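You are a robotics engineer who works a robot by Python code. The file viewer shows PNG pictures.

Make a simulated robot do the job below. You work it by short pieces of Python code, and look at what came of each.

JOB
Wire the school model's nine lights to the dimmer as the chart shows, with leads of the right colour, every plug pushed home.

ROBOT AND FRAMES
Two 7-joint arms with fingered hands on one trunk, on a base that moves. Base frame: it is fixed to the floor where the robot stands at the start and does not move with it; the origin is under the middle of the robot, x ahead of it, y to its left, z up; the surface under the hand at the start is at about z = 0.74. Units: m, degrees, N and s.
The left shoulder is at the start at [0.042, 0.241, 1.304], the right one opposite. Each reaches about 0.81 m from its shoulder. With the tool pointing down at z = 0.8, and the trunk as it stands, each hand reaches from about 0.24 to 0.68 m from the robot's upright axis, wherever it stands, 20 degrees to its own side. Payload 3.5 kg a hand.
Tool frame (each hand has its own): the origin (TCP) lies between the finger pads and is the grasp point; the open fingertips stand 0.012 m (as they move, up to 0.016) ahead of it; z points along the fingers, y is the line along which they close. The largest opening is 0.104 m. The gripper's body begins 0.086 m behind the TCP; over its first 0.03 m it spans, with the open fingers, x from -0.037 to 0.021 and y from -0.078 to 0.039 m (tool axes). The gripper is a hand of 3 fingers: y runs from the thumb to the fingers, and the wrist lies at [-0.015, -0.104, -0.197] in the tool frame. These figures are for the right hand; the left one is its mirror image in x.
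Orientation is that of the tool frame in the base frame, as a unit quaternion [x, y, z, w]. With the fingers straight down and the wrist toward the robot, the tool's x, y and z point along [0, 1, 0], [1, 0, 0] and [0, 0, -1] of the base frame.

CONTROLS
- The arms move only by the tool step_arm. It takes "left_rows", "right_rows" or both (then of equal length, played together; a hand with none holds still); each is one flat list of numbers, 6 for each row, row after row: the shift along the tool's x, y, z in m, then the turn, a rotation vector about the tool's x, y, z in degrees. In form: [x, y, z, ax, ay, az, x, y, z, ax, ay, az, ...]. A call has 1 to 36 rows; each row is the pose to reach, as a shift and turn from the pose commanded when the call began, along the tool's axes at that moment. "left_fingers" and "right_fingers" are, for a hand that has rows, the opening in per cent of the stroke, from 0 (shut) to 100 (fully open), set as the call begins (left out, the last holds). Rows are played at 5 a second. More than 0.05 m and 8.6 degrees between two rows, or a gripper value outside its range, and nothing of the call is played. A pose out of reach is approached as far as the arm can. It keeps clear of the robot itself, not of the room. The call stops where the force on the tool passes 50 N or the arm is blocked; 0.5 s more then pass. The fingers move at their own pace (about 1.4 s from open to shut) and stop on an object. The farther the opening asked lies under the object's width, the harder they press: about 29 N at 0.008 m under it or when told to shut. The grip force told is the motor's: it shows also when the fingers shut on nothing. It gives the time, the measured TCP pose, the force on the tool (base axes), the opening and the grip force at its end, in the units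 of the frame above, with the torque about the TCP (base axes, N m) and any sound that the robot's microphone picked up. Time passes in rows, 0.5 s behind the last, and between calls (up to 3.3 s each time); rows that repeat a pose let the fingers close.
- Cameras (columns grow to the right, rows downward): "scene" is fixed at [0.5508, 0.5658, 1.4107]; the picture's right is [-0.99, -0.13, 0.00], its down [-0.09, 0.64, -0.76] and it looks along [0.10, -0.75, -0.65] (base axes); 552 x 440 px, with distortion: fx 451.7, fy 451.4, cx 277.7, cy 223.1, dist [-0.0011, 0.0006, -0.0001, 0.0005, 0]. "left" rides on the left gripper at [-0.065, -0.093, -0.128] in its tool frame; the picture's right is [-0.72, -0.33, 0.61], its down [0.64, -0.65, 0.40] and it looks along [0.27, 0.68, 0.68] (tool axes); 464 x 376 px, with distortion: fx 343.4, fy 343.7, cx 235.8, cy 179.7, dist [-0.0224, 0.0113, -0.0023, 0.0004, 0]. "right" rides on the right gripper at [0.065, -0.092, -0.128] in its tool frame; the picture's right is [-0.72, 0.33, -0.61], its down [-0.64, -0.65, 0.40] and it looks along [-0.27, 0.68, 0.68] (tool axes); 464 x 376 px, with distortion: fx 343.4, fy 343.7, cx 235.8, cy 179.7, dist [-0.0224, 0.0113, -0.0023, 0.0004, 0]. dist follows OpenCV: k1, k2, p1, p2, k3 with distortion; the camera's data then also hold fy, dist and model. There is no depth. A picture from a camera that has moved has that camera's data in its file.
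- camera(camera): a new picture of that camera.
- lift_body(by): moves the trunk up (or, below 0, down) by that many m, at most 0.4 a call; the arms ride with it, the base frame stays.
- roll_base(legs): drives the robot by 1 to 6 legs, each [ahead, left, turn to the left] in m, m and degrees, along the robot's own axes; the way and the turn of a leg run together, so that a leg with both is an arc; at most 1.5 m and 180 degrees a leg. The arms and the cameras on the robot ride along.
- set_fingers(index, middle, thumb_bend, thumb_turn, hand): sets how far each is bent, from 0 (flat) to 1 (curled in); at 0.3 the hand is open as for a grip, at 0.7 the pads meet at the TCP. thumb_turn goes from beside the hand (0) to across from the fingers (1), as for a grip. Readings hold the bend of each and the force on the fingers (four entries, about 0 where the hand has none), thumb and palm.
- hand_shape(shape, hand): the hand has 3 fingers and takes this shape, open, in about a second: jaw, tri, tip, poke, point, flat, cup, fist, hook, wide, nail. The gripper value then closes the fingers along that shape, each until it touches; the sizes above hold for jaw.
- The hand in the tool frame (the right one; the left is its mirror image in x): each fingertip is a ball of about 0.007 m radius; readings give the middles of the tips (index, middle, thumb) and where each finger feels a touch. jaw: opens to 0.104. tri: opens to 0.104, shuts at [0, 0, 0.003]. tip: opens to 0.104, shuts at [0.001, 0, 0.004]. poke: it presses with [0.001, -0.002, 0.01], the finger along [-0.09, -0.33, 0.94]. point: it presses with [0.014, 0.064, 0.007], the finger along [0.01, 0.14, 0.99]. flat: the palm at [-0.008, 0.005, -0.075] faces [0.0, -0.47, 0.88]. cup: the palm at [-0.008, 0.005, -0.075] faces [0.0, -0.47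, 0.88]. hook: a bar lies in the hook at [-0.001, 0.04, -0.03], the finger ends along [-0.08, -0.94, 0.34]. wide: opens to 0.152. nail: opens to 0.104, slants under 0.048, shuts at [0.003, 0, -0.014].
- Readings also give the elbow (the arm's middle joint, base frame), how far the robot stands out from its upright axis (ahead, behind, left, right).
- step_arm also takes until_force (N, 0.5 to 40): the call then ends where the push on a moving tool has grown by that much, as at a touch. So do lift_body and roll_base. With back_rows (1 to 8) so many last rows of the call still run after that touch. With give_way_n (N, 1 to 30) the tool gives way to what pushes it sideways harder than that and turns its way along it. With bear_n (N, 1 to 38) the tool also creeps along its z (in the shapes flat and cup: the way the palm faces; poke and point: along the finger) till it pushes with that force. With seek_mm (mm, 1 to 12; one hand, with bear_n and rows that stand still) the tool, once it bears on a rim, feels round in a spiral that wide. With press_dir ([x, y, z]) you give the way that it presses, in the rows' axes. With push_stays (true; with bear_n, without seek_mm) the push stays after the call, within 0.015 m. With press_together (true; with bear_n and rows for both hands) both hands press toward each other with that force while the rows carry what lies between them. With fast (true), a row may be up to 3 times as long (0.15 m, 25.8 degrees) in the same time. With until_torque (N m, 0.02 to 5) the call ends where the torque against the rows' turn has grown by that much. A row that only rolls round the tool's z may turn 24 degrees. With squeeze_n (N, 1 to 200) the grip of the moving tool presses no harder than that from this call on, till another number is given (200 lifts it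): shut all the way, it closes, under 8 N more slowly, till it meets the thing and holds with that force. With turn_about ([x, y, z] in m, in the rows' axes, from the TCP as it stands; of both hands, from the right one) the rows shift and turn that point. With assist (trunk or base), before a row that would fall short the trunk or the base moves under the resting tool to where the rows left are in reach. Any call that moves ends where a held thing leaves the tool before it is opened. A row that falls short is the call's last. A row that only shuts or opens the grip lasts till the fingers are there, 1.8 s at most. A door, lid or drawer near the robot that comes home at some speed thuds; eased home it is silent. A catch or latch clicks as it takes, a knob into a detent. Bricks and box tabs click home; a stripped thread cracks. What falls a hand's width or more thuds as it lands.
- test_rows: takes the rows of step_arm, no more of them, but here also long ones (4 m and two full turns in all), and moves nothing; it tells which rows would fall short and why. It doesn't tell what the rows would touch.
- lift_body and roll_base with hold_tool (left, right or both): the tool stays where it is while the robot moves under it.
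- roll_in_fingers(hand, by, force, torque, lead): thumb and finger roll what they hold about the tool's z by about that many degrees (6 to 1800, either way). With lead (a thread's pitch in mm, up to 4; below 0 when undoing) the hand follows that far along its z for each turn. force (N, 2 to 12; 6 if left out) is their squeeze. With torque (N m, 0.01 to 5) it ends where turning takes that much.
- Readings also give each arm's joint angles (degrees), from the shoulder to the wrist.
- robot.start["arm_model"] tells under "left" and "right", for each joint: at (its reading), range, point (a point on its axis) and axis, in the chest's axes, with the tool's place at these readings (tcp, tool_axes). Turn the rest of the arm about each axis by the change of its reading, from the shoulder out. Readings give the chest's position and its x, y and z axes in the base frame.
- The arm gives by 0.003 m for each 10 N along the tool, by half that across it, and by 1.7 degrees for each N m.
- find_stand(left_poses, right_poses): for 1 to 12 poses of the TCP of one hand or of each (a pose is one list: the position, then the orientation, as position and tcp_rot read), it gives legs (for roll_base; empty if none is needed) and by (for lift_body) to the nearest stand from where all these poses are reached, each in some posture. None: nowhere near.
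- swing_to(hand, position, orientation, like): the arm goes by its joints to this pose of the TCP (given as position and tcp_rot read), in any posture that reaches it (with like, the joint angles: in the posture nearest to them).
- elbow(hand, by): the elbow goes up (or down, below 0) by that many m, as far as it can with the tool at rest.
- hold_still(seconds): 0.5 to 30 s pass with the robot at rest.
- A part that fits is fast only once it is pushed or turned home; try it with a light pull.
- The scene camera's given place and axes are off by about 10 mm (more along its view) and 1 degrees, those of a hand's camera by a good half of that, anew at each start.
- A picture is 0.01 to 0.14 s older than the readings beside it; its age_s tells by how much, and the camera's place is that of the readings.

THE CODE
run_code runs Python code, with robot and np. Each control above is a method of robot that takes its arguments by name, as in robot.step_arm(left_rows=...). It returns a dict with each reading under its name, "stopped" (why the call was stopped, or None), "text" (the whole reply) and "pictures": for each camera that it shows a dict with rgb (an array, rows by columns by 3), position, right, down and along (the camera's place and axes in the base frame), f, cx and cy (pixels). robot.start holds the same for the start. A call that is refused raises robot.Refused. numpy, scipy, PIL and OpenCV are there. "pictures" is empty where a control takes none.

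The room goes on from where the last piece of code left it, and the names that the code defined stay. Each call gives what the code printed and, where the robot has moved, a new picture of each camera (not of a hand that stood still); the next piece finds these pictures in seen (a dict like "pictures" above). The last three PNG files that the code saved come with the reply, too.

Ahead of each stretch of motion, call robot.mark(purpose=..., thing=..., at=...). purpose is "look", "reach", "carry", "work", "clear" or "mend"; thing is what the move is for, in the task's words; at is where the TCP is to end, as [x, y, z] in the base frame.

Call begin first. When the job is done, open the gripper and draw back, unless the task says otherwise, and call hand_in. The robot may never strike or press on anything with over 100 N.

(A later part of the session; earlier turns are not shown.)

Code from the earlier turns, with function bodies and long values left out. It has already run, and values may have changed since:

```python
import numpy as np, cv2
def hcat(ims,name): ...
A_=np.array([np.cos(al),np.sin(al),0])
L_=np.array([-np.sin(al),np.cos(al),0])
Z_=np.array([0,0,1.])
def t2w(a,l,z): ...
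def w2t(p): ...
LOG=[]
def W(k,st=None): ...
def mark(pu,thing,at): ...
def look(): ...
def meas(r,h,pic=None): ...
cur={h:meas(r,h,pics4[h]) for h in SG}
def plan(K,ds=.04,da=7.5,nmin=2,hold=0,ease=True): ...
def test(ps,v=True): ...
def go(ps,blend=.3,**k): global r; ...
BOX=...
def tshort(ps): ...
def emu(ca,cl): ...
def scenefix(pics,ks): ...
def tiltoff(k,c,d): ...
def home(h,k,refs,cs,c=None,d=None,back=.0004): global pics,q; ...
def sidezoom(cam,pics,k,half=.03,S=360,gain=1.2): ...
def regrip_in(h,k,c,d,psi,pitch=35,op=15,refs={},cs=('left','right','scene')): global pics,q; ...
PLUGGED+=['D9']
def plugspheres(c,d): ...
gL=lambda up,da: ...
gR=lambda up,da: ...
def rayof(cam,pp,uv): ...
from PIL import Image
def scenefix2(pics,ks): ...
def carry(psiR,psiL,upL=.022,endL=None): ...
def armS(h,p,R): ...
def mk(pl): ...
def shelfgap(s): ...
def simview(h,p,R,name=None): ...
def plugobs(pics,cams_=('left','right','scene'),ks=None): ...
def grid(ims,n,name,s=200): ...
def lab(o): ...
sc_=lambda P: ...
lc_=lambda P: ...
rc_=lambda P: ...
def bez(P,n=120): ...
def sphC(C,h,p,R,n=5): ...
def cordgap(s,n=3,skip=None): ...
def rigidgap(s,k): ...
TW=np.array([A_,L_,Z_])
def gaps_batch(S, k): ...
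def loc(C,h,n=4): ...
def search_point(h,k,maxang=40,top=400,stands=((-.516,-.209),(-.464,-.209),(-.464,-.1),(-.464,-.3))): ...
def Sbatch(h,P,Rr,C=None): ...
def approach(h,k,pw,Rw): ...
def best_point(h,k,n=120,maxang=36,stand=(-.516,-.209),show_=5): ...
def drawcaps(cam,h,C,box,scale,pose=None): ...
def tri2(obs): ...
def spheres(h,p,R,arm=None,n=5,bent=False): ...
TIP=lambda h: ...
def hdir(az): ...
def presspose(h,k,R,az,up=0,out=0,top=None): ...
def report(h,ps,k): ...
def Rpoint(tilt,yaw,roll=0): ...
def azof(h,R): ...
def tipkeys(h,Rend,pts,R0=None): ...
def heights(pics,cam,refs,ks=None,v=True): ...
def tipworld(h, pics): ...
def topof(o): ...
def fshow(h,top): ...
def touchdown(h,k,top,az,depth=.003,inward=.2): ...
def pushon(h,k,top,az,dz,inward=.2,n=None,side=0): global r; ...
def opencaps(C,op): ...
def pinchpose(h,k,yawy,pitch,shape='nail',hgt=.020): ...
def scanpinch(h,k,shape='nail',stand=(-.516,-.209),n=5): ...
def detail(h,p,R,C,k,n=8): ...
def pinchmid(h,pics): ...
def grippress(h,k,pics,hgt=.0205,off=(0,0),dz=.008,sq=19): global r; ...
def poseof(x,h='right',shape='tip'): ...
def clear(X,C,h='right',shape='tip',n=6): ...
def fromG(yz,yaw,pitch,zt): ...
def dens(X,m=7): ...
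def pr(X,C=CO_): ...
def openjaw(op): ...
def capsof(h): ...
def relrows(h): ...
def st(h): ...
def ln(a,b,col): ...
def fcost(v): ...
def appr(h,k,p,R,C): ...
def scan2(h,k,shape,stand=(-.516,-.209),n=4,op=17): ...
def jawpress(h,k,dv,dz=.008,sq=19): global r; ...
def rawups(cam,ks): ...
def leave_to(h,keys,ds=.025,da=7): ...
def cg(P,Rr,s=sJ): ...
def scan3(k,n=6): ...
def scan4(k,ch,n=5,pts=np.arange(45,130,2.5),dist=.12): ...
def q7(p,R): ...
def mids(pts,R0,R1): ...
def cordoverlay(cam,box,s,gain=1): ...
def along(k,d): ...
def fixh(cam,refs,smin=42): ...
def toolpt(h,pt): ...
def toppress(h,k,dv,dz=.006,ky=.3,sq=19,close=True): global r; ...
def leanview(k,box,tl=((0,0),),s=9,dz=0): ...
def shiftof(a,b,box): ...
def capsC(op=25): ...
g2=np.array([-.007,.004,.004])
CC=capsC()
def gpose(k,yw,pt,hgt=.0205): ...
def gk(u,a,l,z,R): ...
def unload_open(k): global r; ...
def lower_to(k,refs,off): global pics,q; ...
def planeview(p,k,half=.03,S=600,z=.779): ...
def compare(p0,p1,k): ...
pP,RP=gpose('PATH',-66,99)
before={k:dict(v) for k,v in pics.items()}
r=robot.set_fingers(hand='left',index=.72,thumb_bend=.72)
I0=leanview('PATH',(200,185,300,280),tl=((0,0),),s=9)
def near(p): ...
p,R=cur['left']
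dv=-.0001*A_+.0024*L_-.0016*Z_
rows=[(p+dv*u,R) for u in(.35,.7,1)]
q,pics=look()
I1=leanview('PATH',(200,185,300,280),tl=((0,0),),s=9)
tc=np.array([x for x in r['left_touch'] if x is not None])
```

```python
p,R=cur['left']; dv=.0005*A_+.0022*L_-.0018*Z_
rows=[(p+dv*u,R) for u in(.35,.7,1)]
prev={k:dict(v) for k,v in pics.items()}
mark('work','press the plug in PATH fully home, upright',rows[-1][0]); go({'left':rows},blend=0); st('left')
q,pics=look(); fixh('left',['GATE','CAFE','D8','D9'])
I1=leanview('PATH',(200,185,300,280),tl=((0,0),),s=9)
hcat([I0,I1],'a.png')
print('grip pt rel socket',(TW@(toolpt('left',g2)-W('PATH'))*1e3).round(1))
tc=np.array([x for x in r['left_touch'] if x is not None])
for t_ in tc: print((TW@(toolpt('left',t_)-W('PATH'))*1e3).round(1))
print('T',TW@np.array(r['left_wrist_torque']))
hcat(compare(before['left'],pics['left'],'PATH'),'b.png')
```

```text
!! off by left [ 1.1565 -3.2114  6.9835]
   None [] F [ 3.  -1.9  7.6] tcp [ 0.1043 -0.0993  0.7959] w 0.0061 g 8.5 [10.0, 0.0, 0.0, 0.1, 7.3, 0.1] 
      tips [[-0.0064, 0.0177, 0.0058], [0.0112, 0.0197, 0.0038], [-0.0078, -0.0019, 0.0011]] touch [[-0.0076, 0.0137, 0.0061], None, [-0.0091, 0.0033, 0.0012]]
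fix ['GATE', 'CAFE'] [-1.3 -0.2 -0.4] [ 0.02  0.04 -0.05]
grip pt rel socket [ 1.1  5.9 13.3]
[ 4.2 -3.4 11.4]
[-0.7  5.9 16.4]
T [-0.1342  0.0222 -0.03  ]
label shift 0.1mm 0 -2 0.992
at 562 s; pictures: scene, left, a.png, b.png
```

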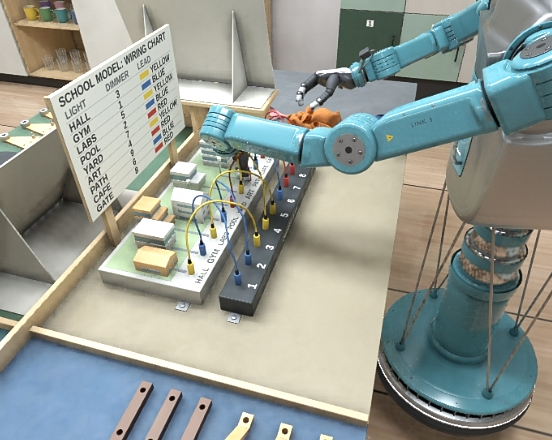

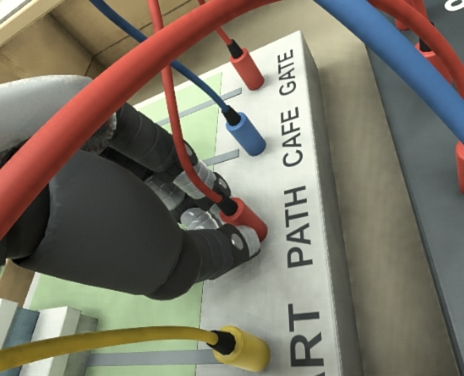

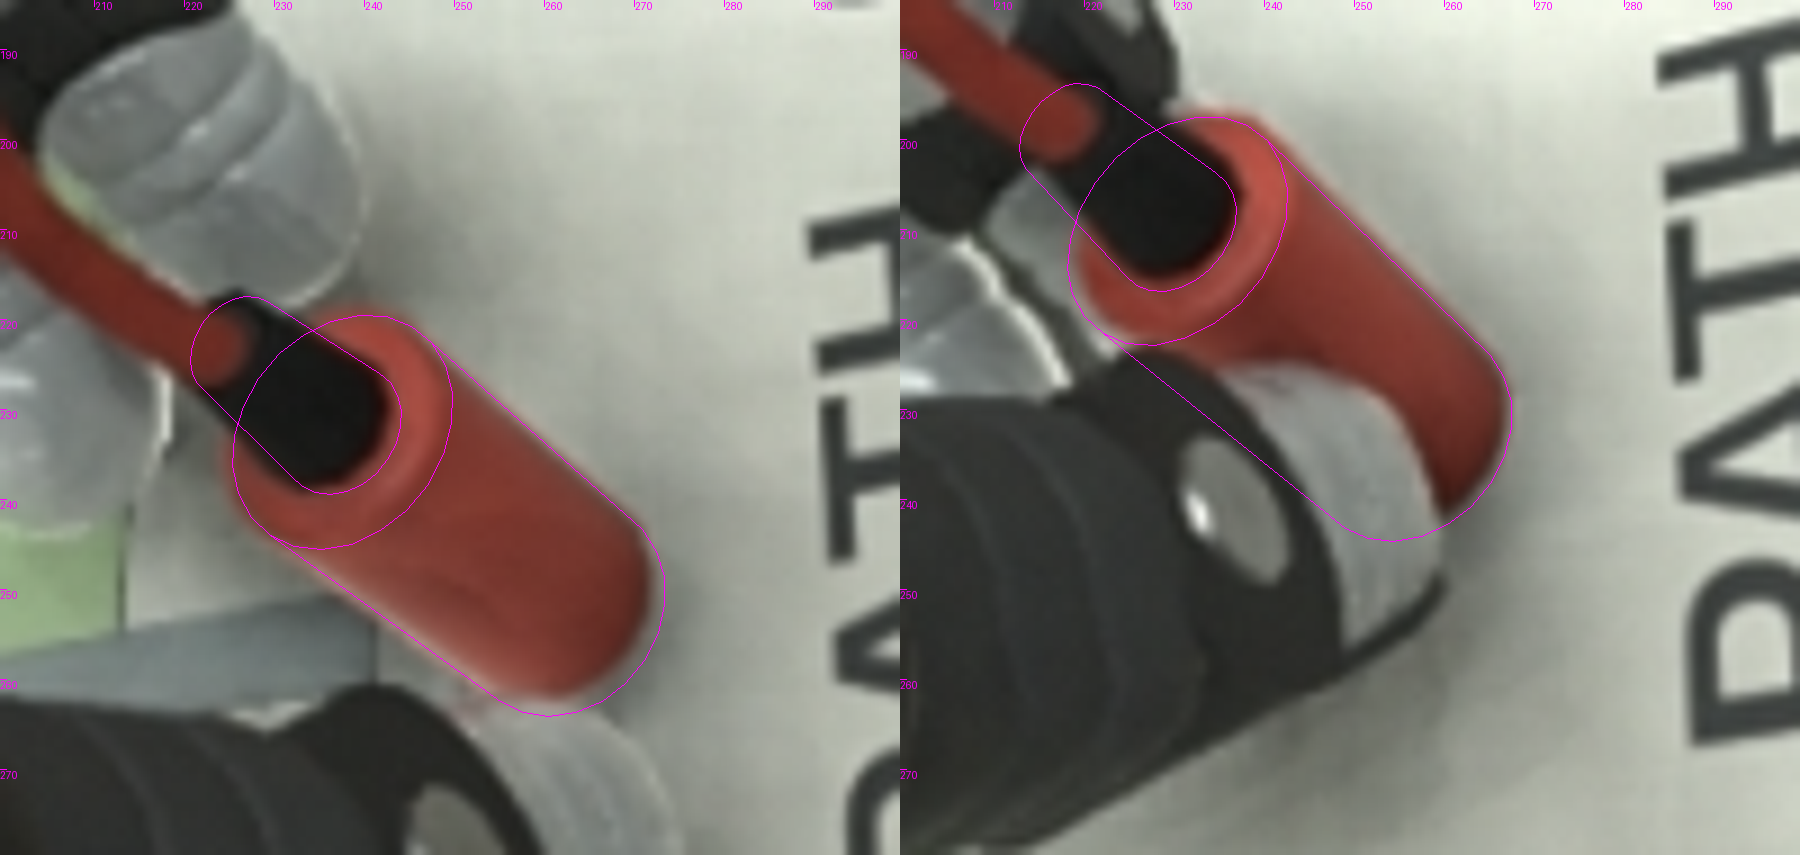

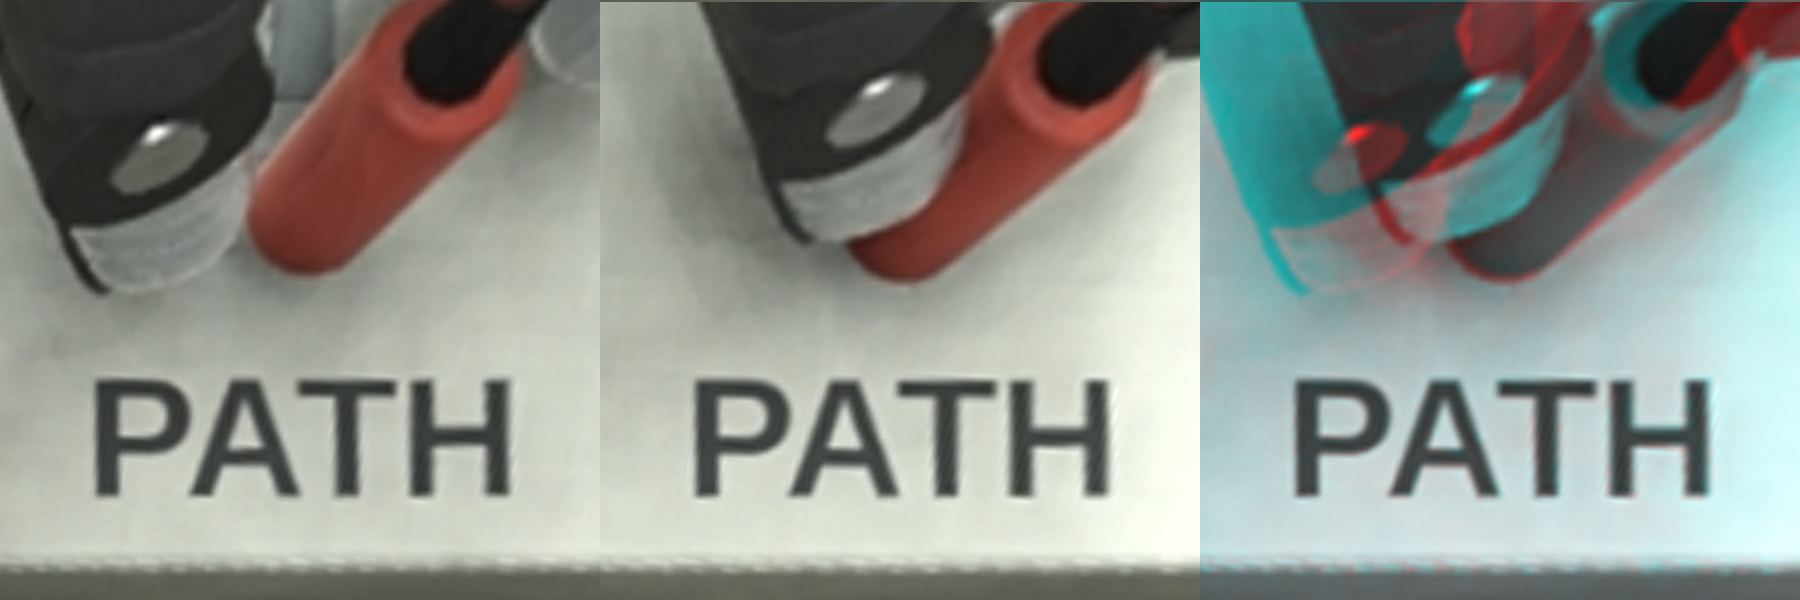

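```python
p,R=cur['left']; pm=meas(r,'left')[0]; p1=pm-.0004*Z_-.0012*L_
mark('clear','let go of the plug in PATH',p1); go({'left':[(p+(p1-p)*.6,R),(p1,R)]},blend=0); st('left')
r=robot.set_fingers(hand='left',index=.585,thumb_bend=.6); LOG.append(r); st('left')
q,pics=look(); fixh('left',['GATE','CAFE','D8','D9'])
for o in plugobs(pics,('left',),['PATH','CAFE','GATE','ART','D9','D8','D7']):
    k=o['k']; b=o['c']+.0131*o['d']-W(k); print(k,round(o['sc']),'top',(TW@(topof(o)-W(k))*1e3).round(1),'base up',round((b@o['e2'])/o['e2'][2]*1e3,1),'d',(TW@o['d']).round(3))
I1=leanview('PATH',(200,185,300,280),tl=((0,0),),s=9)
hcat([I0,I1],'a.png')
hcat(compare(before['left'],pics['left'],'PATH'),'b.png')
```

```text
None [] F [ 3.1 -3.8 -0.2] tcp [ 0.1043 -0.1035  0.7969] w 0.0081 g 2.7 [5.0, 0.1, 0.1, 0.0, 0.1, 0.1] 
      tips [[-0.0059, 0.0134, 0.005], [0.0112, 0.0197, 0.0038], [-0.0041, -0.0088, 0.0039]] touch [[-0.0076, 0.0096, 0.0055], None, None]
   None [] F [ 0.2 -0.8  0.9] tcp [ 0.1037 -0.1004  0.797 ] w 0.0292 g 0.0 [0.0, 0.1, 0.0, 0.1, 0.0, 0.0] 
      tips [[-0.0058, 0.0229, 0.0042], [0.0112, 0.0197, 0.0038], [-0.0055, -0.0222, 0.0032]] touch None
fix ['GATE', 'CAFE'] [ 0.   0.5 -0.2] [ 0.03 -0.   -0.03]
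PATH 55 top [-1.7  1.3 26.7] base up 0.0 d [ 0.047 -0.049 -0.998]
CAFE 59 top [-0.   0.4 25.8] base up -0.5 d [-0.004 -0.014 -1.   ]
GATE 57 top [-0.2  0.6 26.8] base up 0.3 d [ 0.007 -0.007 -1.   ]
ART 37 top [-1.4 -1.  25.9] base up -0.5 d [ 0.042  0.009 -0.999]
D8 18 top [ 1.6 -0.9 26.1] base up -0.6 d [-0.08   0.063 -0.995]
label shift 0.1mm 2 0 0.992
at 564 s; pictures: scene, left, a.png, b.png
```

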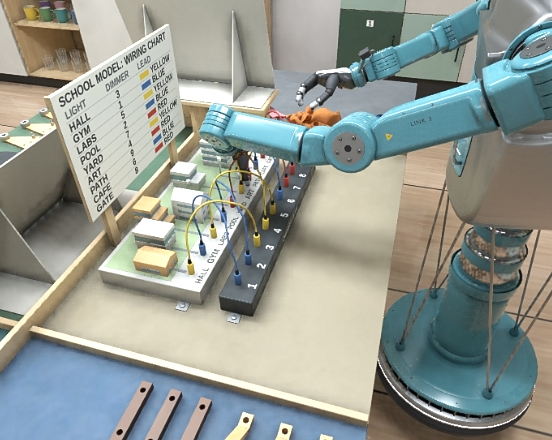

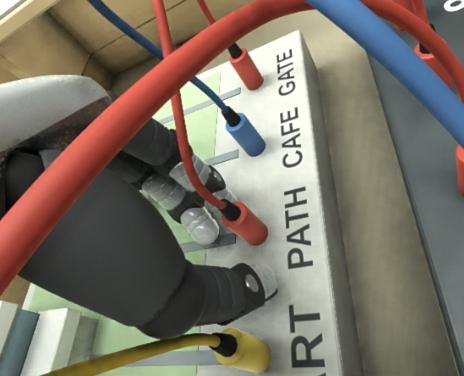

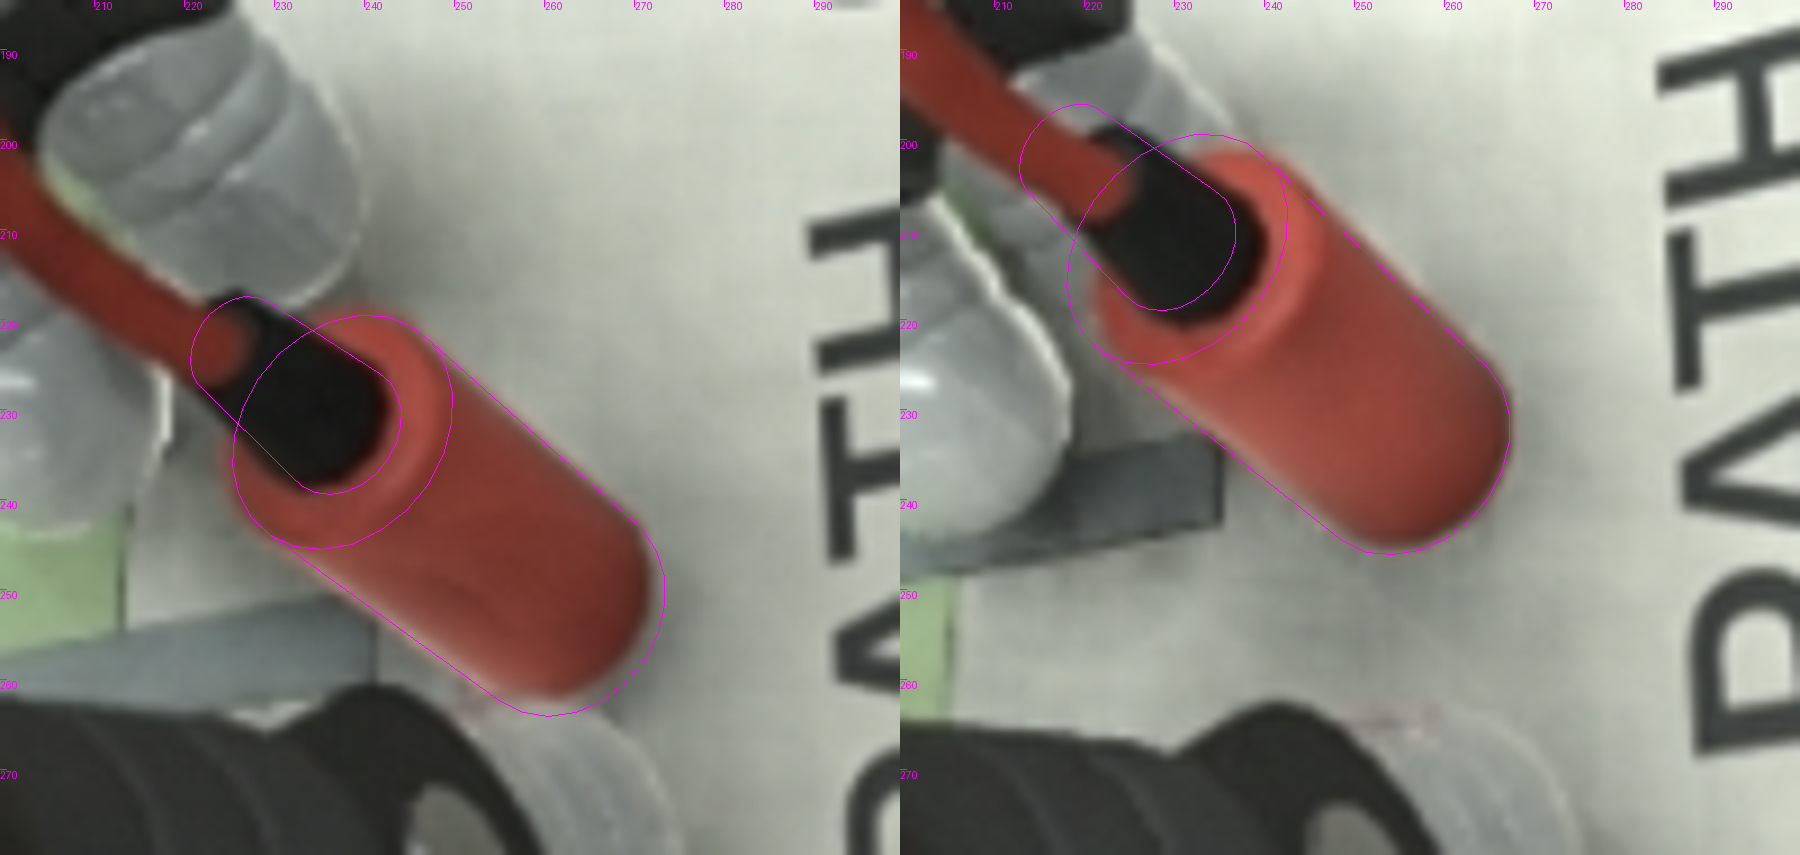

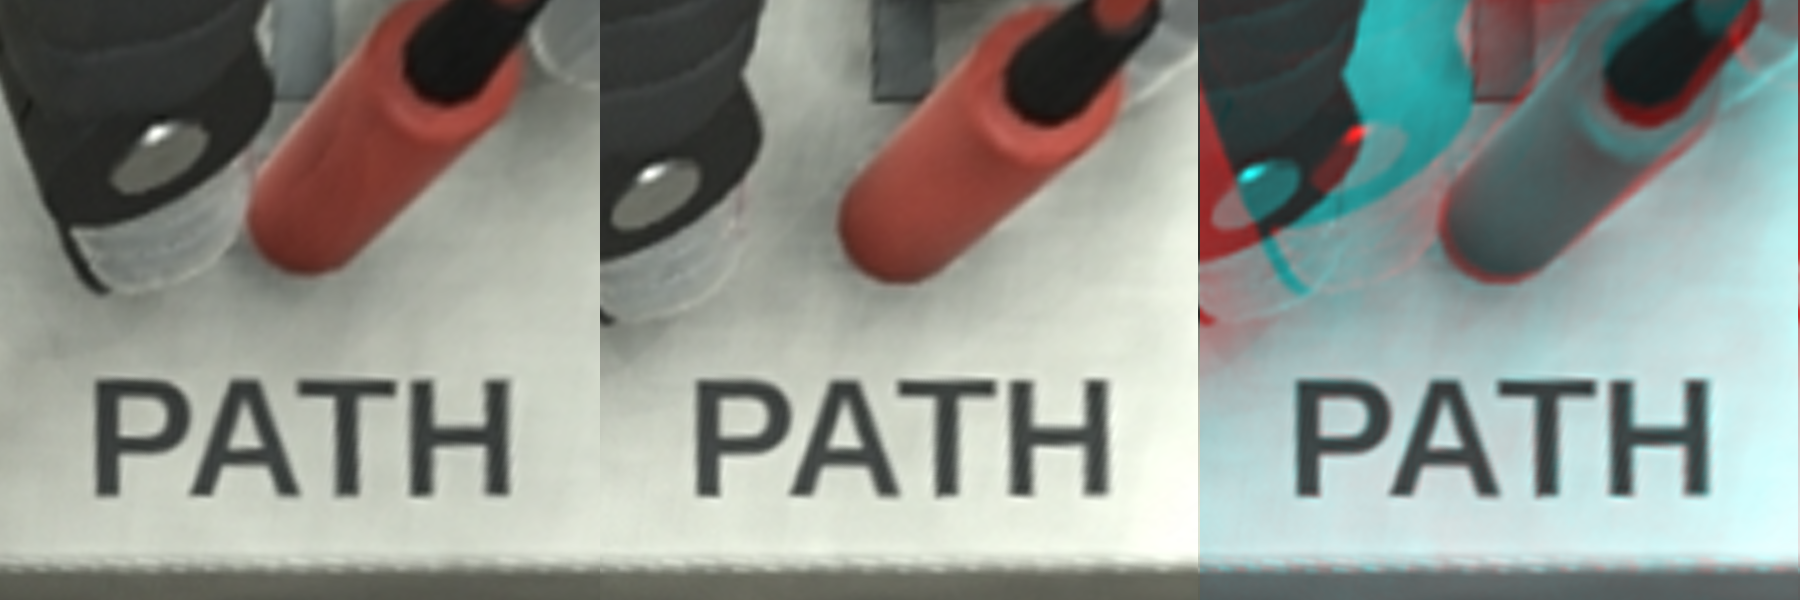

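```python
camoff=np.array([-.065,-.093,-.128]); camR=np.array([[-.72,-.33,.61],[.64,-.65,.40],[.27,.68,.68]])
def viewof(p,R,ks):
    c=p+R@camoff; out={}
    for k in ks:
        v=W(k)+.005*Z_-c; x=camR@(R.T@v); out[k]=(int(235.8+343.4*x[0]/x[2]),int(179.7+343.4*x[1]/x[2]),round(np.linalg.norm(v),2),int(np.degrees(np.arcsin(-v[2]/np.linalg.norm(v)))))
    return w2t(c).round(3),out
for yw,pt,a,l,z in[(-84,23,-.05,-.02,.82),(-84,23,-.06,0.0,.82),(-84,30,-.06,-.03,.83),(-70,30,-.06,-.03,.83),(-84,40,-.06,-.03,.84),(-100,30,-.06,-.05,.83),(-110,30,-.06,-.05,.83)]:
    R=pinchpose('left','D5',yw,pt,'jaw')[1]; p=t2w(a,l,z)
    print(yw,pt,a,l,z,viewof(p,R,['LABS','POOL','YARD','ART','PATH','CAFE','D5']),detail('left',p,R,CC,'none')[:2])
print(BOX)
Image.fromarray(np.asarray(pics['right']['rgb'])).resize((928,752),Image.BICUBIC).save('a.png')
```

```text
-84 23 -0.05 -0.02 0.82 (array([-0.202,  0.058,  0.81 ]), {'LABS': (428, 497, np.float64(0.31), 4), 'POOL': (373, 396, np.float64(0.3), 4), 'YARD': (331, 319, np.float64(0.31), 4), 'ART': (298, 259, np.float64(0.32), 4), 'PATH': (272, 211, np.float64(0.34), 4), 'CAFE': (250, 172, np.float64(0.38), 3), 'D5': (327, 281, np.float64(0.21), 7)}) [(0.0277, 'b0', 0), (0.0342, 'D6', 5)]
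-84 23 -0.06 0.0 0.82 (array([-0.212,  0.078,  0.81 ]), {'LABS': (404, 456, np.float64(0.31), 4), 'POOL': (356, 368, np.float64(0.31), 4), 'YARD': (319, 299, np.float64(0.32), 4), 'ART': (289, 245, np.float64(0.34), 4), 'PATH': (265, 201, np.float64(0.36), 4), 'CAFE': (245, 165, np.float64(0.4), 3), 'D5': (311, 258, np.float64(0.23), 6)}) [(0.0303, 'b0', 0), (0.0446, 'D5', 5)]
-84 30 -0.06 -0.03 0.83 (array([-0.212,  0.048,  0.838]), {'LABS': (419, 522, np.float64(0.32), 9), 'POOL': (367, 419, np.float64(0.31), 9), 'YARD': (327, 341, np.float64(0.32), 9), 'ART': (296, 279, np.float64(0.33), 9), 'PATH': (271, 230, np.float64(0.35), 8), 'CAFE': (250, 189, np.float64(0.38), 8), 'D5': (340, 304, np.float64(0.22), 13)}) [(0.0399, 'b0', 0), (0.0418, 'cCAFE', 5)]
-70 30 -0.06 -0.03 0.83 (array([-0.227,  0.008,  0.838]), {'LABS': (371, 441, np.float64(0.34), 8), 'POOL': (335, 364, np.float64(0.33), 9), 'YARD': (305, 298, np.float64(0.33), 9), 'ART': (278, 240, np.float64(0.33), 9), 'PATH': (255, 190, np.float64(0.35), 8), 'CAFE': (235, 146, np.float64(0.37), 8), 'D5': (326, 283, np.float64(0.23), 13)}) [(0.038, 'cCAFE', 5), (0.0385, 'b0', 0)]
-84 40 -0.06 -0.03 0.84 (array([-0.209,  0.048,  0.872]), {'LABS': (388, 537, np.float64(0.32), 15), 'POOL': (342, 432, np.float64(0.32), 16), 'YARD': (307, 353, np.float64(0.32), 15), 'ART': (279, 290, np.float64(0.33), 15), 'PATH': (257, 240, np.float64(0.36), 14), 'CAFE': (238, 198, np.float64(0.38), 13), 'D5': (337, 311, np.float64(0.23), 22)}) [(0.0423, 'cCAFE', 5), (0.0464, 'D6', 5)]
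-100 30 -0.06 -0.05 0.83 (array([-0.185,  0.066,  0.838]), {'LABS': (552, 735, np.float64(0.29), 10), 'POOL': (443, 543, np.float64(0.29), 10), 'YARD': (377, 427, np.float64(0.29), 10), 'ART': (332, 349, np.float64(0.31), 9), 'PATH': (301, 293, np.float64(0.34), 9), 'CAFE': (277, 251, np.float64(0.37), 8), 'D5': (381, 359, np.float64(0.2), 15)}) [(0.0393, 'b0', 6), (0.0493, 'cCAFE', 5)]
-110 30 -0.06 -0.05 0.83 (array([-0.163,  0.086,  0.838]), {'LABS': (674, 911, np.float64(0.27), 11), 'POOL': (495, 617, np.float64(0.27), 11), 'YARD': (406, 471, np.float64(0.28), 11), 'ART': (352, 383, np.float64(0.3), 10), 'PATH': (316, 324, np.float64(0.33), 9), 'CAFE': (291, 282, np.float64(0.37), 8), 'D5': (395, 370, np.float64(0.19), 16)}) [(0.0383, 'b0', 6), (0.0477, 'D6', 6)]
[(-0.042, 0.024, -0.267, 0.267, 0.778), (0.061, 0.28, -0.267, 0.267, 0.778), (0.138, 0.21, 0.2, 0.25, 0.83), (0.169, 0.25, 0.14, 0.195, 0.84), (0.2, 0.28, 0.085, 0.14, 0.84), (0.138, 0.21, 0.03, 0.082, 0.862), (0.2, 0.28, -0.085, -0.03, 0.84), (0.168, 0.18, -0.118, -0.106, 0.835), (0.168, 0.24, -0.195, -0.143, 0.865), (0.198, 0.21, -0.006, 0.006, 0.835), (-0.28, 0.35, -0.44, -0.405, 0.79), (-0.28, 0.35, 0.394, 0.41, 0.762), (-0.28, 0.35, -0.5, 0.6, 0.74), (0.115, 0.45, -0.445, -0.296, 0.885), (0.122, 0.45, -0.445, -0.31, 1.3), (0.19, 0.215, -0.232, -0.216, 0.84), (0.29, 0.4, -0.22, 0.3, 1.25)]
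at 564 s; pictures: a.png
```

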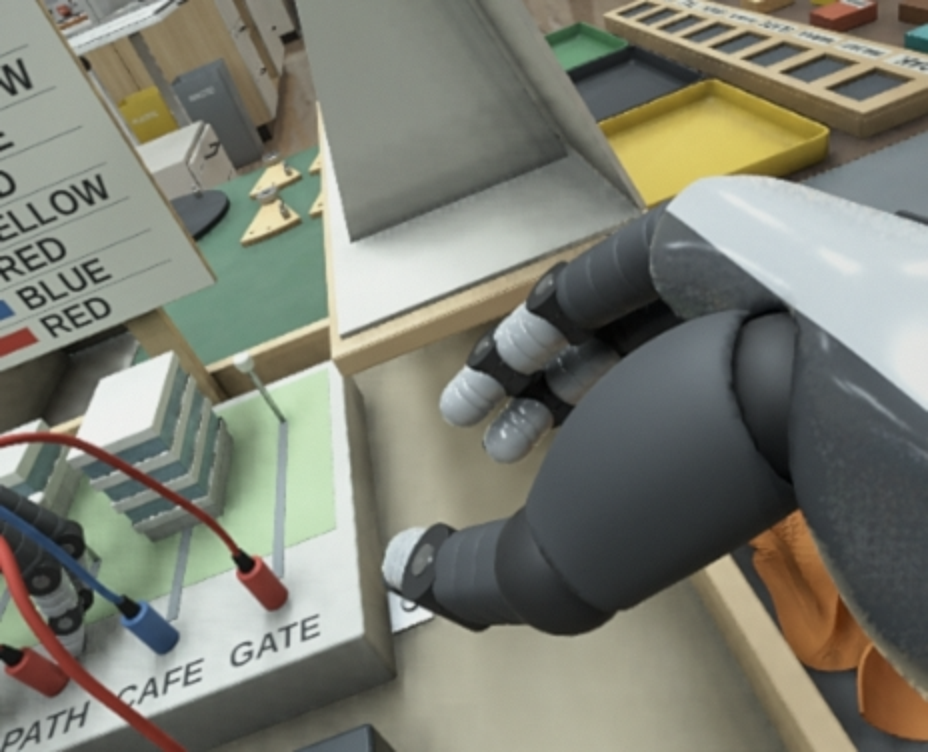

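```python
def occl(c,k):
    c=np.array(c); t=w2t(W(k)); lx=t[1]+(c[1]-t[1])*t[0]/(t[0]-c[0]); ph=(lx+.028)%.056-.028; return round(abs(ph)*1e3)
for yw,pt,a,l,z in[(-84,20,-.045,.03,.82),(-90,20,-.045,.015,.82),(-90,15,-.045,.015,.825),(-95,18,-.045,0.0,.825),(-95,18,-.04,-.005,.83),(-90,18,-.04,.01,.83)]:
    R=pinchpose('left','D5',yw,pt,'jaw')[1]; p=t2w(a,l,z)
    c,o=viewof(p,R,['POOL','YARD','ART','PATH','CAFE','GATE'])
    print(yw,pt,a,l,z,c,{k:(v[0],v[1],occl(c,k)) for k,v in o.items()},detail('left',p,R,CC,'none')[:3])
print(r['left_joint angles'],w2t(r['left_elbow']))
```

```text
-84 20 -0.045 0.03 0.82 [-0.196  0.108  0.803] {'POOL': (343, 320, 17), 'YARD': (308, 258, 20), 'ART': (279, 209, 2), 'PATH': (256, 169, 17), 'CAFE': (237, 136, 20), 'GATE': (221, 108, 2)} [(0.0272, 'b0', 6), (0.0279, 'cLABS', 5), (0.0284, 'D5', 5)]
-90 20 -0.045 0.015 0.82 [-0.188  0.108  0.803] {'POOL': (366, 359, 18), 'YARD': (326, 290, 19), 'ART': (295, 237, 0), 'PATH': (271, 196, 19), 'CAFE': (251, 163, 18), 'GATE': (235, 136, 1)} [(0.0269, 'b0', 6), (0.0293, 'cLABS', 5), (0.0296, 'D5', 5)]
-90 15 -0.045 0.015 0.825 [-0.185  0.108  0.795] {'POOL': (388, 346, 18), 'YARD': (344, 278, 19), 'ART': (311, 227, 1), 'PATH': (285, 186, 20), 'CAFE': (264, 154, 17), 'GATE': (246, 127, 2)} [(0.0309, 'cLABS', 5), (0.0312, 'D5', 0), (0.032, 'b0', 6)]
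-95 18 -0.045 0.0 0.825 [-0.178  0.105  0.803] {'POOL': (404, 392, 17), 'YARD': (355, 314, 19), 'ART': (320, 258, 1), 'PATH': (293, 215, 21), 'CAFE': (272, 181, 16), 'GATE': (255, 154, 4)} [(0.0319, 'b0', 6), (0.0347, 'D5', 6), (0.0372, 'cLABS', 5)]
-95 18 -0.04 -0.005 0.83 [-0.173  0.1    0.808] {'POOL': (416, 395, 16), 'YARD': (364, 315, 20), 'ART': (327, 257, 0), 'PATH': (298, 213, 20), 'CAFE': (276, 179, 16), 'GATE': (259, 151, 5)} [(0.0301, 'D5', 6), (0.0309, 'cLABS', 6), (0.0369, 'b0', 6)]
-90 18 -0.04 0.01 0.83 [-0.182  0.103  0.808] {'POOL': (389, 354, 16), 'YARD': (344, 284, 20), 'ART': (311, 231, 1), 'PATH': (284, 189, 19), 'CAFE': (263, 156, 18), 'GATE': (245, 129, 2)} [(0.0277, 'cLABS', 5), (0.0296, 'D5', 0), (0.0353, 'D4', 6)]
[65.2, -0.6, -15.2, 35.6, 47.7, -77.2, -57.7] [-0.1748  0.051   1.0154]
at 564 s; pictures: none, as the robot has not moved
```

```python
Rv=lambda yw,pt: pinchpose('left','D5',yw,pt,'jaw')[1]
cur['left']=meas(r,'left') if np.linalg.norm(cur['left'][0]-meas(r,'left')[0])>.002 else cur['left']
print(w2t(cur['left'][0]+cur['left'][1]@g2))
RE=Rv(-90,20); pE=t2w(-.047,.015,.826)
K=[gk(.08,.0995,-.1105,.815,RP),gk(.2,.110,-.109,.872,RP),gk(.31,.112,-.10,.925,Rv(-67,95)),gk(.44,.08,-.075,.964,Rv(-72,80)),gk(.62,0.0,-.03,.958,Rv(-80,55)),gk(.8,-.045,.003,.90,Rv(-87,32)),(1,pE,RE)]
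ps=plan({'left':K},ds=.03,da=7)
test(ps)
for p,R in ps['left']:
    print(w2t(p+R@g2).round(3),detail('left',p,R,CC,'none')[:3])
```

```text
[ 0.099  -0.1072  0.7927]
27 rows: every row is in reach
[ 0.099 -0.108  0.797] [(-0.0029, 'cART', 8), (0.0014, 'PATH', 0), (0.0068, 'ART', 7)]
[ 0.099 -0.11   0.803] [(-0.0008, 'cART', 8), (0.0024, 'PATH', 0), (0.01, 'ART', 7)]
[ 0.099 -0.11   0.811] [(0.0017, 'cART', 8), (0.0044, 'PATH', 0), (0.0082, 'cPATH', 0)]
[ 0.1   -0.11   0.822] [(0.0044, 'cART', 8), (0.008, 'cPATH', 0), (0.0081, 'PATH', 0)]
[ 0.103 -0.11   0.838] [(0.0084, 'cART', 8), (0.0095, 'cPATH', 0), (0.0121, 'cCAFE', 2)]
[ 0.108 -0.109  0.857] [(0.013, 'cPATH', 0), (0.0149, 'cCAFE', 2), (0.0156, 'cART', 8)]
[ 0.11  -0.109  0.876] [(0.0172, 'cCAFE', 1), (0.0196, 'cPATH', 0), (0.0239, 'cYARD', 8)]
[ 0.112 -0.106  0.897] [(0.0201, 'cCAFE', 1), (0.0315, 'cPATH', 0), (0.0331, 'cYARD', 7)]
[ 0.112 -0.102  0.918] [(0.0258, 'cCAFE', 0), (0.0384, 'cYARD', 6), (0.0435, 'cART', 6)]
[ 0.11  -0.096  0.936] [(0.0339, 'cCAFE', 0), (0.0418, 'cYARD', 6), (0.0483, 'cART', 6)]
[ 0.099 -0.087  0.953] [(0.0419, 'cCAFE', 0), (0.0456, 'cYARD', 6), (0.0517, 'cART', 6)]
[ 0.083 -0.077  0.964] [(0.047, 'cCAFE', 0), (0.0487, 'cYARD', 6), (0.0514, 'cART', 6)]
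[ 0.066 -0.066  0.963] [(0.0452, 'cART', 6), (0.0459, 'cCAFE', 0), (0.0476, 'cYARD', 6)]
[ 0.043 -0.054  0.962] [(0.0427, 'cART', 6), (0.0473, 'cCAFE', 0), (0.0494, 'cYARD', 0)]
[ 0.02  -0.042  0.96 ] [(0.0459, 'cART', 6), (0.054, 'cCAFE', 0), (0.0562, 'cYARD', 0)]
[ 0.001 -0.031  0.958] [(0.0516, 'cART', 6), (0.0634, 'cCAFE', 0), (0.0672, 'cYARD', 5)]
[-0.014 -0.021  0.951] [(0.0549, 'cART', 6), (0.0675, 'cLABS', 6), (0.07, 'cCAFE', 0)]
[-0.029 -0.011  0.937] [(0.0559, 'cART', 6), (0.0651, 'cLABS', 6), (0.0733, 'cCAFE', 0)]
[-0.04  -0.003  0.92 ] [(0.0557, 'cART', 6), (0.0632, 'cLABS', 6), (0.0746, 'cCAFE', 0)]
[-0.045  0.002  0.903] [(0.0532, 'cART', 6), (0.0604, 'cLABS', 6), (0.0731, 'cCAFE', 0)]
[-0.045  0.005  0.889] [(0.0491, 'cART', 6), (0.0547, 'cLABS', 0), (0.0693, 'cCAFE', 0)]
[-0.046  0.007  0.875] [(0.0459, 'cART', 6), (0.0481, 'cLABS', 5), (0.0657, 'D5', 0)]
[-0.046  0.009  0.861] [(0.0427, 'cLABS', 5), (0.0435, 'cART', 6), (0.0552, 'D5', 0)]
[-0.046  0.01   0.848] [(0.0385, 'cLABS', 5), (0.042, 'cART', 6), (0.0465, 'D5', 0)]
[-0.046  0.011  0.837] [(0.0355, 'cLABS', 5), (0.0403, 'D5', 0), (0.041, 'cART', 6)]
[-0.046  0.011  0.827] [(0.0334, 'cLABS', 5), (0.0365, 'D5', 0), (0.0406, 'cART', 6)]
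[-0.046  0.011  0.818] [(0.0321, 'cLABS', 5), (0.0331, 'b0', 6), (0.0338, 'D5', 5)]
at 564 s; pictures: scene
```

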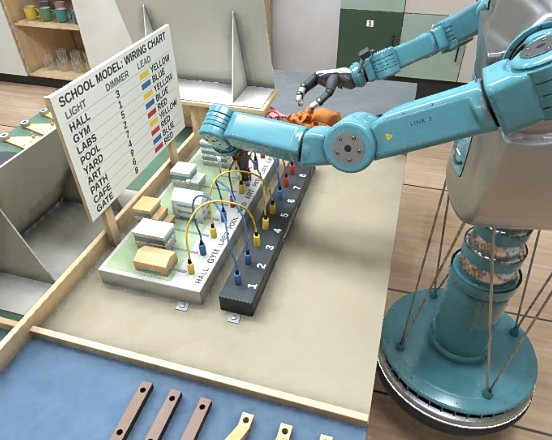

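```python
q,pics=look(); fixh('left',['GATE','CAFE'])
for o in plugobs(pics,('left',),['PATH','CAFE','GATE','ART']):
    k=o['k']; b=o['c']+.0131*o['d']-W(k); print(k,round(o['sc']),'top',(TW@(topof(o)-W(k))*1e3).round(1),'base up',round((b@o['e2'])/o['e2'][2]*1e3,1),'d',(TW@o['d']).round(3))
I1=leanview('PATH',(180,160,300,280),tl=((0,0),),s=7); I2=leanview('ART',(190,300,290,376),tl=((0,0),),s=8)
hcat([I1,I2],'a.png'); print(q['t'])
```

```text
Traceback (most recent call last):
  File "code281", line 5, in plugobs
    p=pics[cam]; R,cc_=campose(cam,p)
                       ~~~~~~~^^^^^^^
  File "code28", line 10, in campose
    R,cc_=_cp(c,p,st)
          ~~~^^^^^^^^
  File "code10", line 21, in campose
    R,cc_=corr(p,cal.E[c])
          ~~~~^^^^^^^^^^^^
  File "code5", line 10, in corr
    R=camR(p); return R@Rot.from_rotvec(e[3:]).as_matrix(), np.array(p['position'])+R@e[:3]
TypeError: 'numpy.ndarray' object is not callable
at 564 s; pictures: none, as the robot has not moved
```

```python
import linecache,re
camM=camR
def viewof(p,R,ks):
    c=p+R@camoff; out={}
    for k in ks:
        v=W(k)+.005*Z_-c; x=camM@(R.T@v); out[k]=(int(235.8+343.4*x[0]/x[2]),int(179.7+343.4*x[1]/x[2]))
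    return w2t(c).round(3),out
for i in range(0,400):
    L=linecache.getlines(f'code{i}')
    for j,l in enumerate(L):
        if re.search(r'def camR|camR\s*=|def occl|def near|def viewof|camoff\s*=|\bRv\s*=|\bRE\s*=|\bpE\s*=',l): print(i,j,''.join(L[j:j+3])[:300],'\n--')
```

```text
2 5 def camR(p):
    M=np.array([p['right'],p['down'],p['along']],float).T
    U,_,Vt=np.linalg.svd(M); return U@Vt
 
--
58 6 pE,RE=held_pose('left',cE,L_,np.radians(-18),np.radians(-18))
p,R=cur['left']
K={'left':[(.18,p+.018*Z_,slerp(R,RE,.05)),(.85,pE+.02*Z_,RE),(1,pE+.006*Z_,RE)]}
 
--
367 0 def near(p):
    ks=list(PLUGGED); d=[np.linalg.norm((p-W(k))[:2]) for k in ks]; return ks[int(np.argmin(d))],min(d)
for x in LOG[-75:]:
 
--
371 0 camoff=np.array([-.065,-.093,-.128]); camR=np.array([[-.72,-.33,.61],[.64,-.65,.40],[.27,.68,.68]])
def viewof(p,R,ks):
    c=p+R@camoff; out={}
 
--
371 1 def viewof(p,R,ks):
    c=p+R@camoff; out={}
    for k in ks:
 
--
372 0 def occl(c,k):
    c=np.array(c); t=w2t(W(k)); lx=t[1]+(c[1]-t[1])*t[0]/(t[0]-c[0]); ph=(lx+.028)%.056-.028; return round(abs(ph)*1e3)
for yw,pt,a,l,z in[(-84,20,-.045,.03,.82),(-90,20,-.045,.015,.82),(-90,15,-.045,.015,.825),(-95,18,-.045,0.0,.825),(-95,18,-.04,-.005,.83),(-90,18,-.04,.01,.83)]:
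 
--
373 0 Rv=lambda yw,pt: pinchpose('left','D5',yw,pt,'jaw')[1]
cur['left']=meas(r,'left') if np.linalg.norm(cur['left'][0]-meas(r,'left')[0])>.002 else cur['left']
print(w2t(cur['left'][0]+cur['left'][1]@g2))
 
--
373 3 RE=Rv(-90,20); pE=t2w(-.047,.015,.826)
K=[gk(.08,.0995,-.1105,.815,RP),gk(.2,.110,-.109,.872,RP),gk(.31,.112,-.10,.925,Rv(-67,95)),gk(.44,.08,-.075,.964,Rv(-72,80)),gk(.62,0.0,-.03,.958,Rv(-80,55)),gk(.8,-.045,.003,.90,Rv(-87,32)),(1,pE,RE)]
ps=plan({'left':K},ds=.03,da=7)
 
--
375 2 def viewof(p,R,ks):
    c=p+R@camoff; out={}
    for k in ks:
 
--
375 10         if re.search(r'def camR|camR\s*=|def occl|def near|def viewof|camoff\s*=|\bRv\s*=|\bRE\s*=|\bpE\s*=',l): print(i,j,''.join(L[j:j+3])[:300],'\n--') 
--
at 564 s; pictures: none, as the robot has not moved
```

```python
def camR(p):
    M=np.array([p['right'],p['down'],p['along']],float).T
    U,_,Vt=np.linalg.svd(M); return U@Vt
q,pics=look(); fixh('left',['GATE','CAFE'])
for o in plugobs(pics,('left',),['PATH','CAFE','GATE','ART']):
    k=o['k']; b=o['c']+.0131*o['d']-W(k); print(k,round(o['sc']),'top',(TW@(topof(o)-W(k))*1e3).round(1),'base up',round((b@o['e2'])/o['e2'][2]*1e3,1),'d',(TW@o['d']).round(3))
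I1=leanview('PATH',(180,160,300,280),tl=((0,0),),s=7); I2=leanview('ART',(190,300,290,376),tl=((0,0),),s=8)
hcat([I1,I2],'a.png'); print(q['t'])
```

```text
fix ['GATE', 'CAFE'] [ 0.   0.5 -0.2] [ 0.03 -0.   -0.03]
PATH 55 top [-1.7  1.3 26.7] base up 0.1 d [ 0.048 -0.049 -0.998]
CAFE 60 top [-0.   0.4 25.8] base up -0.5 d [-0.004 -0.014 -1.   ]
GATE 57 top [ 0.  -0.1 26.3] base up 0.2 d [ 0.005 -0.003 -1.   ]
ART 37 top [-1.4 -1.  25.9] base up -0.5 d [ 0.043  0.009 -0.999]
Traceback (most recent call last):
  File "code376", line 8, in <module>
    hcat([I1,I2],'a.png'); print(q['t'])
                                 ~^^^^^
KeyError: 't'
at 564 s; pictures: a.png
```

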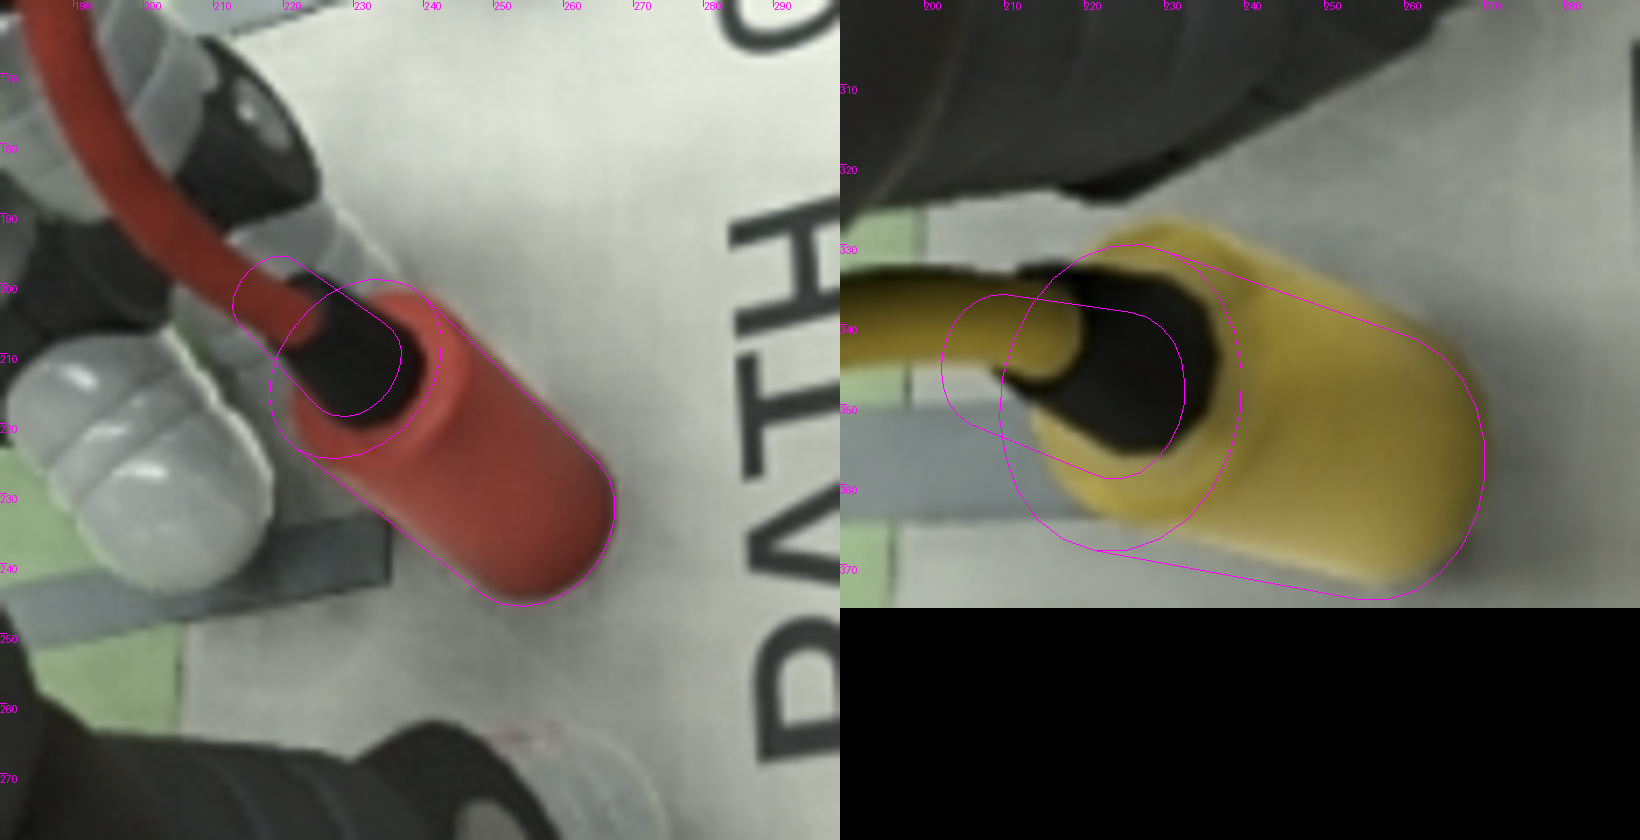

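```python
WD=ps
dv=W('PATH')+.0195*Z_-.0006*A_+.0012*L_-toolpt('left',g2); print((TW@dv*1e3).round(1))
p,R=cur['left']; rows=[(p+dv*u,R) for u in(.5,1)]
mark('mend','plug in PATH, to set it upright and check its hold',rows[-1][0]); go({'left':rows},blend=0); st('left')
r=robot.set_fingers(hand='left',index=.72,thumb_bend=.72); LOG.append(r); st('left')
q,pics=look(); fixh('left',['GATE','CAFE','D8','D9'])
print('grip pt rel socket',(TW@(toolpt('left',g2)-W('PATH'))*1e3).round(1))
tc=np.array([x for x in r['left_touch'] if x is not None])
for t_ in tc: print((TW@(toolpt('left',t_)-W('PATH'))*1e3).round(1))
I2=leanview('PATH',(200,185,300,280),tl=((0,0),),s=9)
hcat([I2],'a.png')
```

```text
[-2.  -4.2  5.4]
   None [] F [ 1.  -0.2  0. ] tcp [ 0.1007 -0.1058  0.8028] w 0.0292 g 0.2 [0.0, 0.0, 0.0, 0.1, 0.0, 0.0] 
      tips [[-0.0058, 0.0229, 0.0042], [0.0112, 0.0197, 0.0038], [-0.0055, -0.0222, 0.0032]] touch None
   None [] F [-0.4  0.7  0.5] tcp [ 0.1008 -0.1055  0.803 ] w 0.0071 g 10.2 [10.0, 0.0, 0.0, 0.0, 10.5, 0.1] 
      tips [[-0.0069, 0.0163, 0.0051], [0.0112, 0.0197, 0.0038], [-0.0056, -0.006, 0.0035]] touch [[-0.0075, 0.0123, 0.0047], None, [-0.0065, -0.0017, 0.0027]]
fix ['CAFE'] [-0.2  0.5 -0.5] [0.03 0.01 0.  ]
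grip pt rel socket [-1.3  0.5 20.1]
[ 1.5 -7.3 19.4]
[-3.   6.  21.3]
at 566 s; pictures: scene, left, a.png
```

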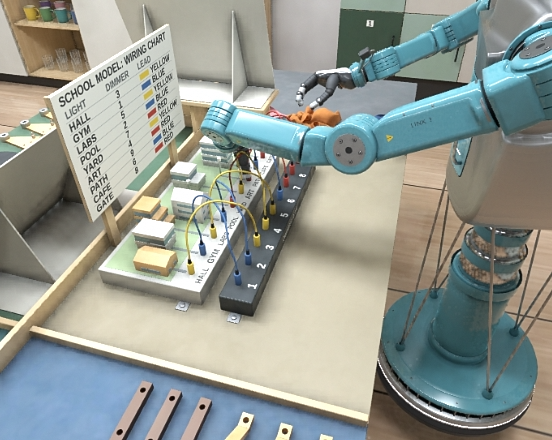

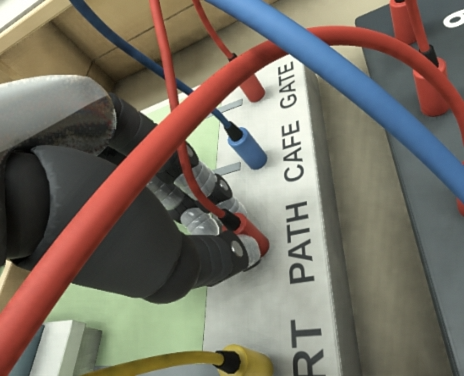

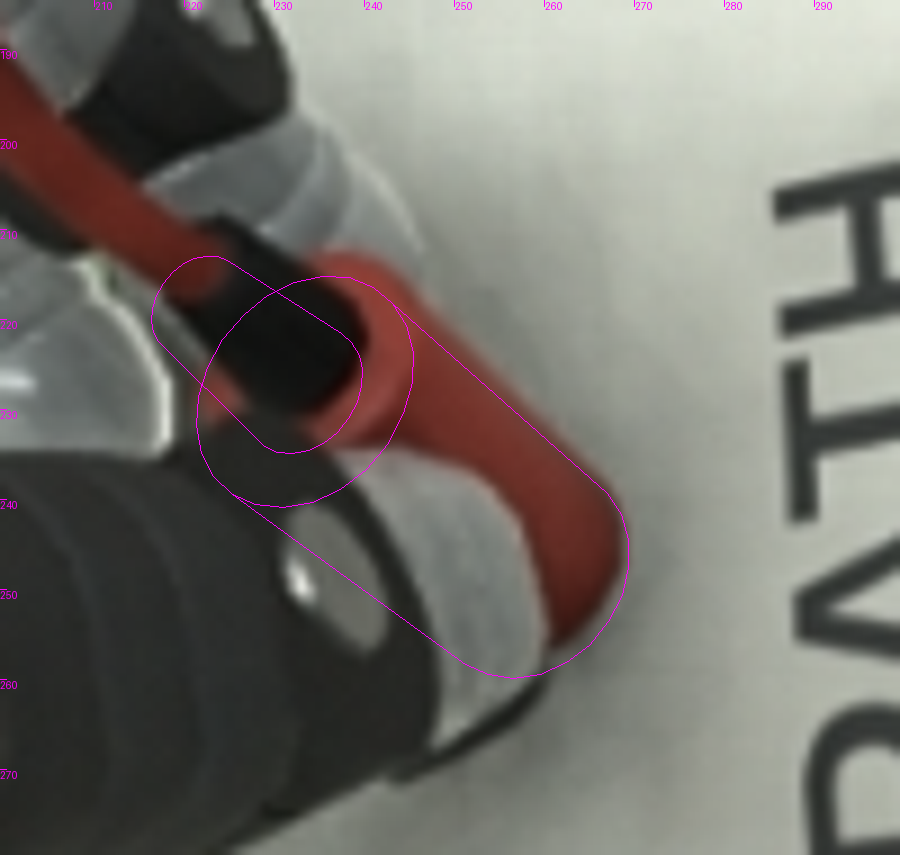

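```python
p,R=cur['left']; p0g=p.copy(); dv=.0003*A_+.0012*L_
prev={k:dict(v) for k,v in pics.items()}
rows=[(p+dv+.0008*Z_,R),(p+dv+.0018*Z_,R),(p+dv+.0018*Z_,R),(p+dv+.0018*Z_,R)]
mark('work','light pull on the plug in PATH',rows[-1][0]); go({'left':rows},blend=0); st('left')
print([l for l in r['text'].split('\n') if 'mean' in l])
q,pics=look(); fixh('left',['GATE','CAFE','D8','D9'])
print('grip pt rel socket',(TW@(toolpt('left',g2)-W('PATH'))*1e3).round(1))
I3=leanview('PATH',(200,185,300,280),tl=((0,0),),s=9)
hcat([I2,I3],'a.png')
hcat(compare(prev['left'],pics['left'],'PATH'),'b.png')
```

```text
None [] F [ 0.5 -0.2 -4.1] tcp [ 0.1012 -0.1041  0.8031] w 0.0071 g 9.7 [10.6, 0.0, 0.1, 0.0, 9.6, 0.0] 
      tips [[-0.0065, 0.0168, 0.0061], [0.0112, 0.0197, 0.0038], [-0.005, -0.0042, 0.0022]] touch [[-0.0067, 0.014, 0.0063], None, [-0.0065, 0.0, 0.0029]]
['left_mean force: [0.67, -0.71, -3.45]', 'right_mean force: [-0.01, 0.29, -0.13]']
fix ['CAFE'] [-0.3 -0.  -0.1] [ 0.01  0.01 -0.01]
grip pt rel socket [-1.3  1.4 20.7]
label shift 0.1mm -1 0 0.994
at 567 s; pictures: scene, a.png, b.png
```

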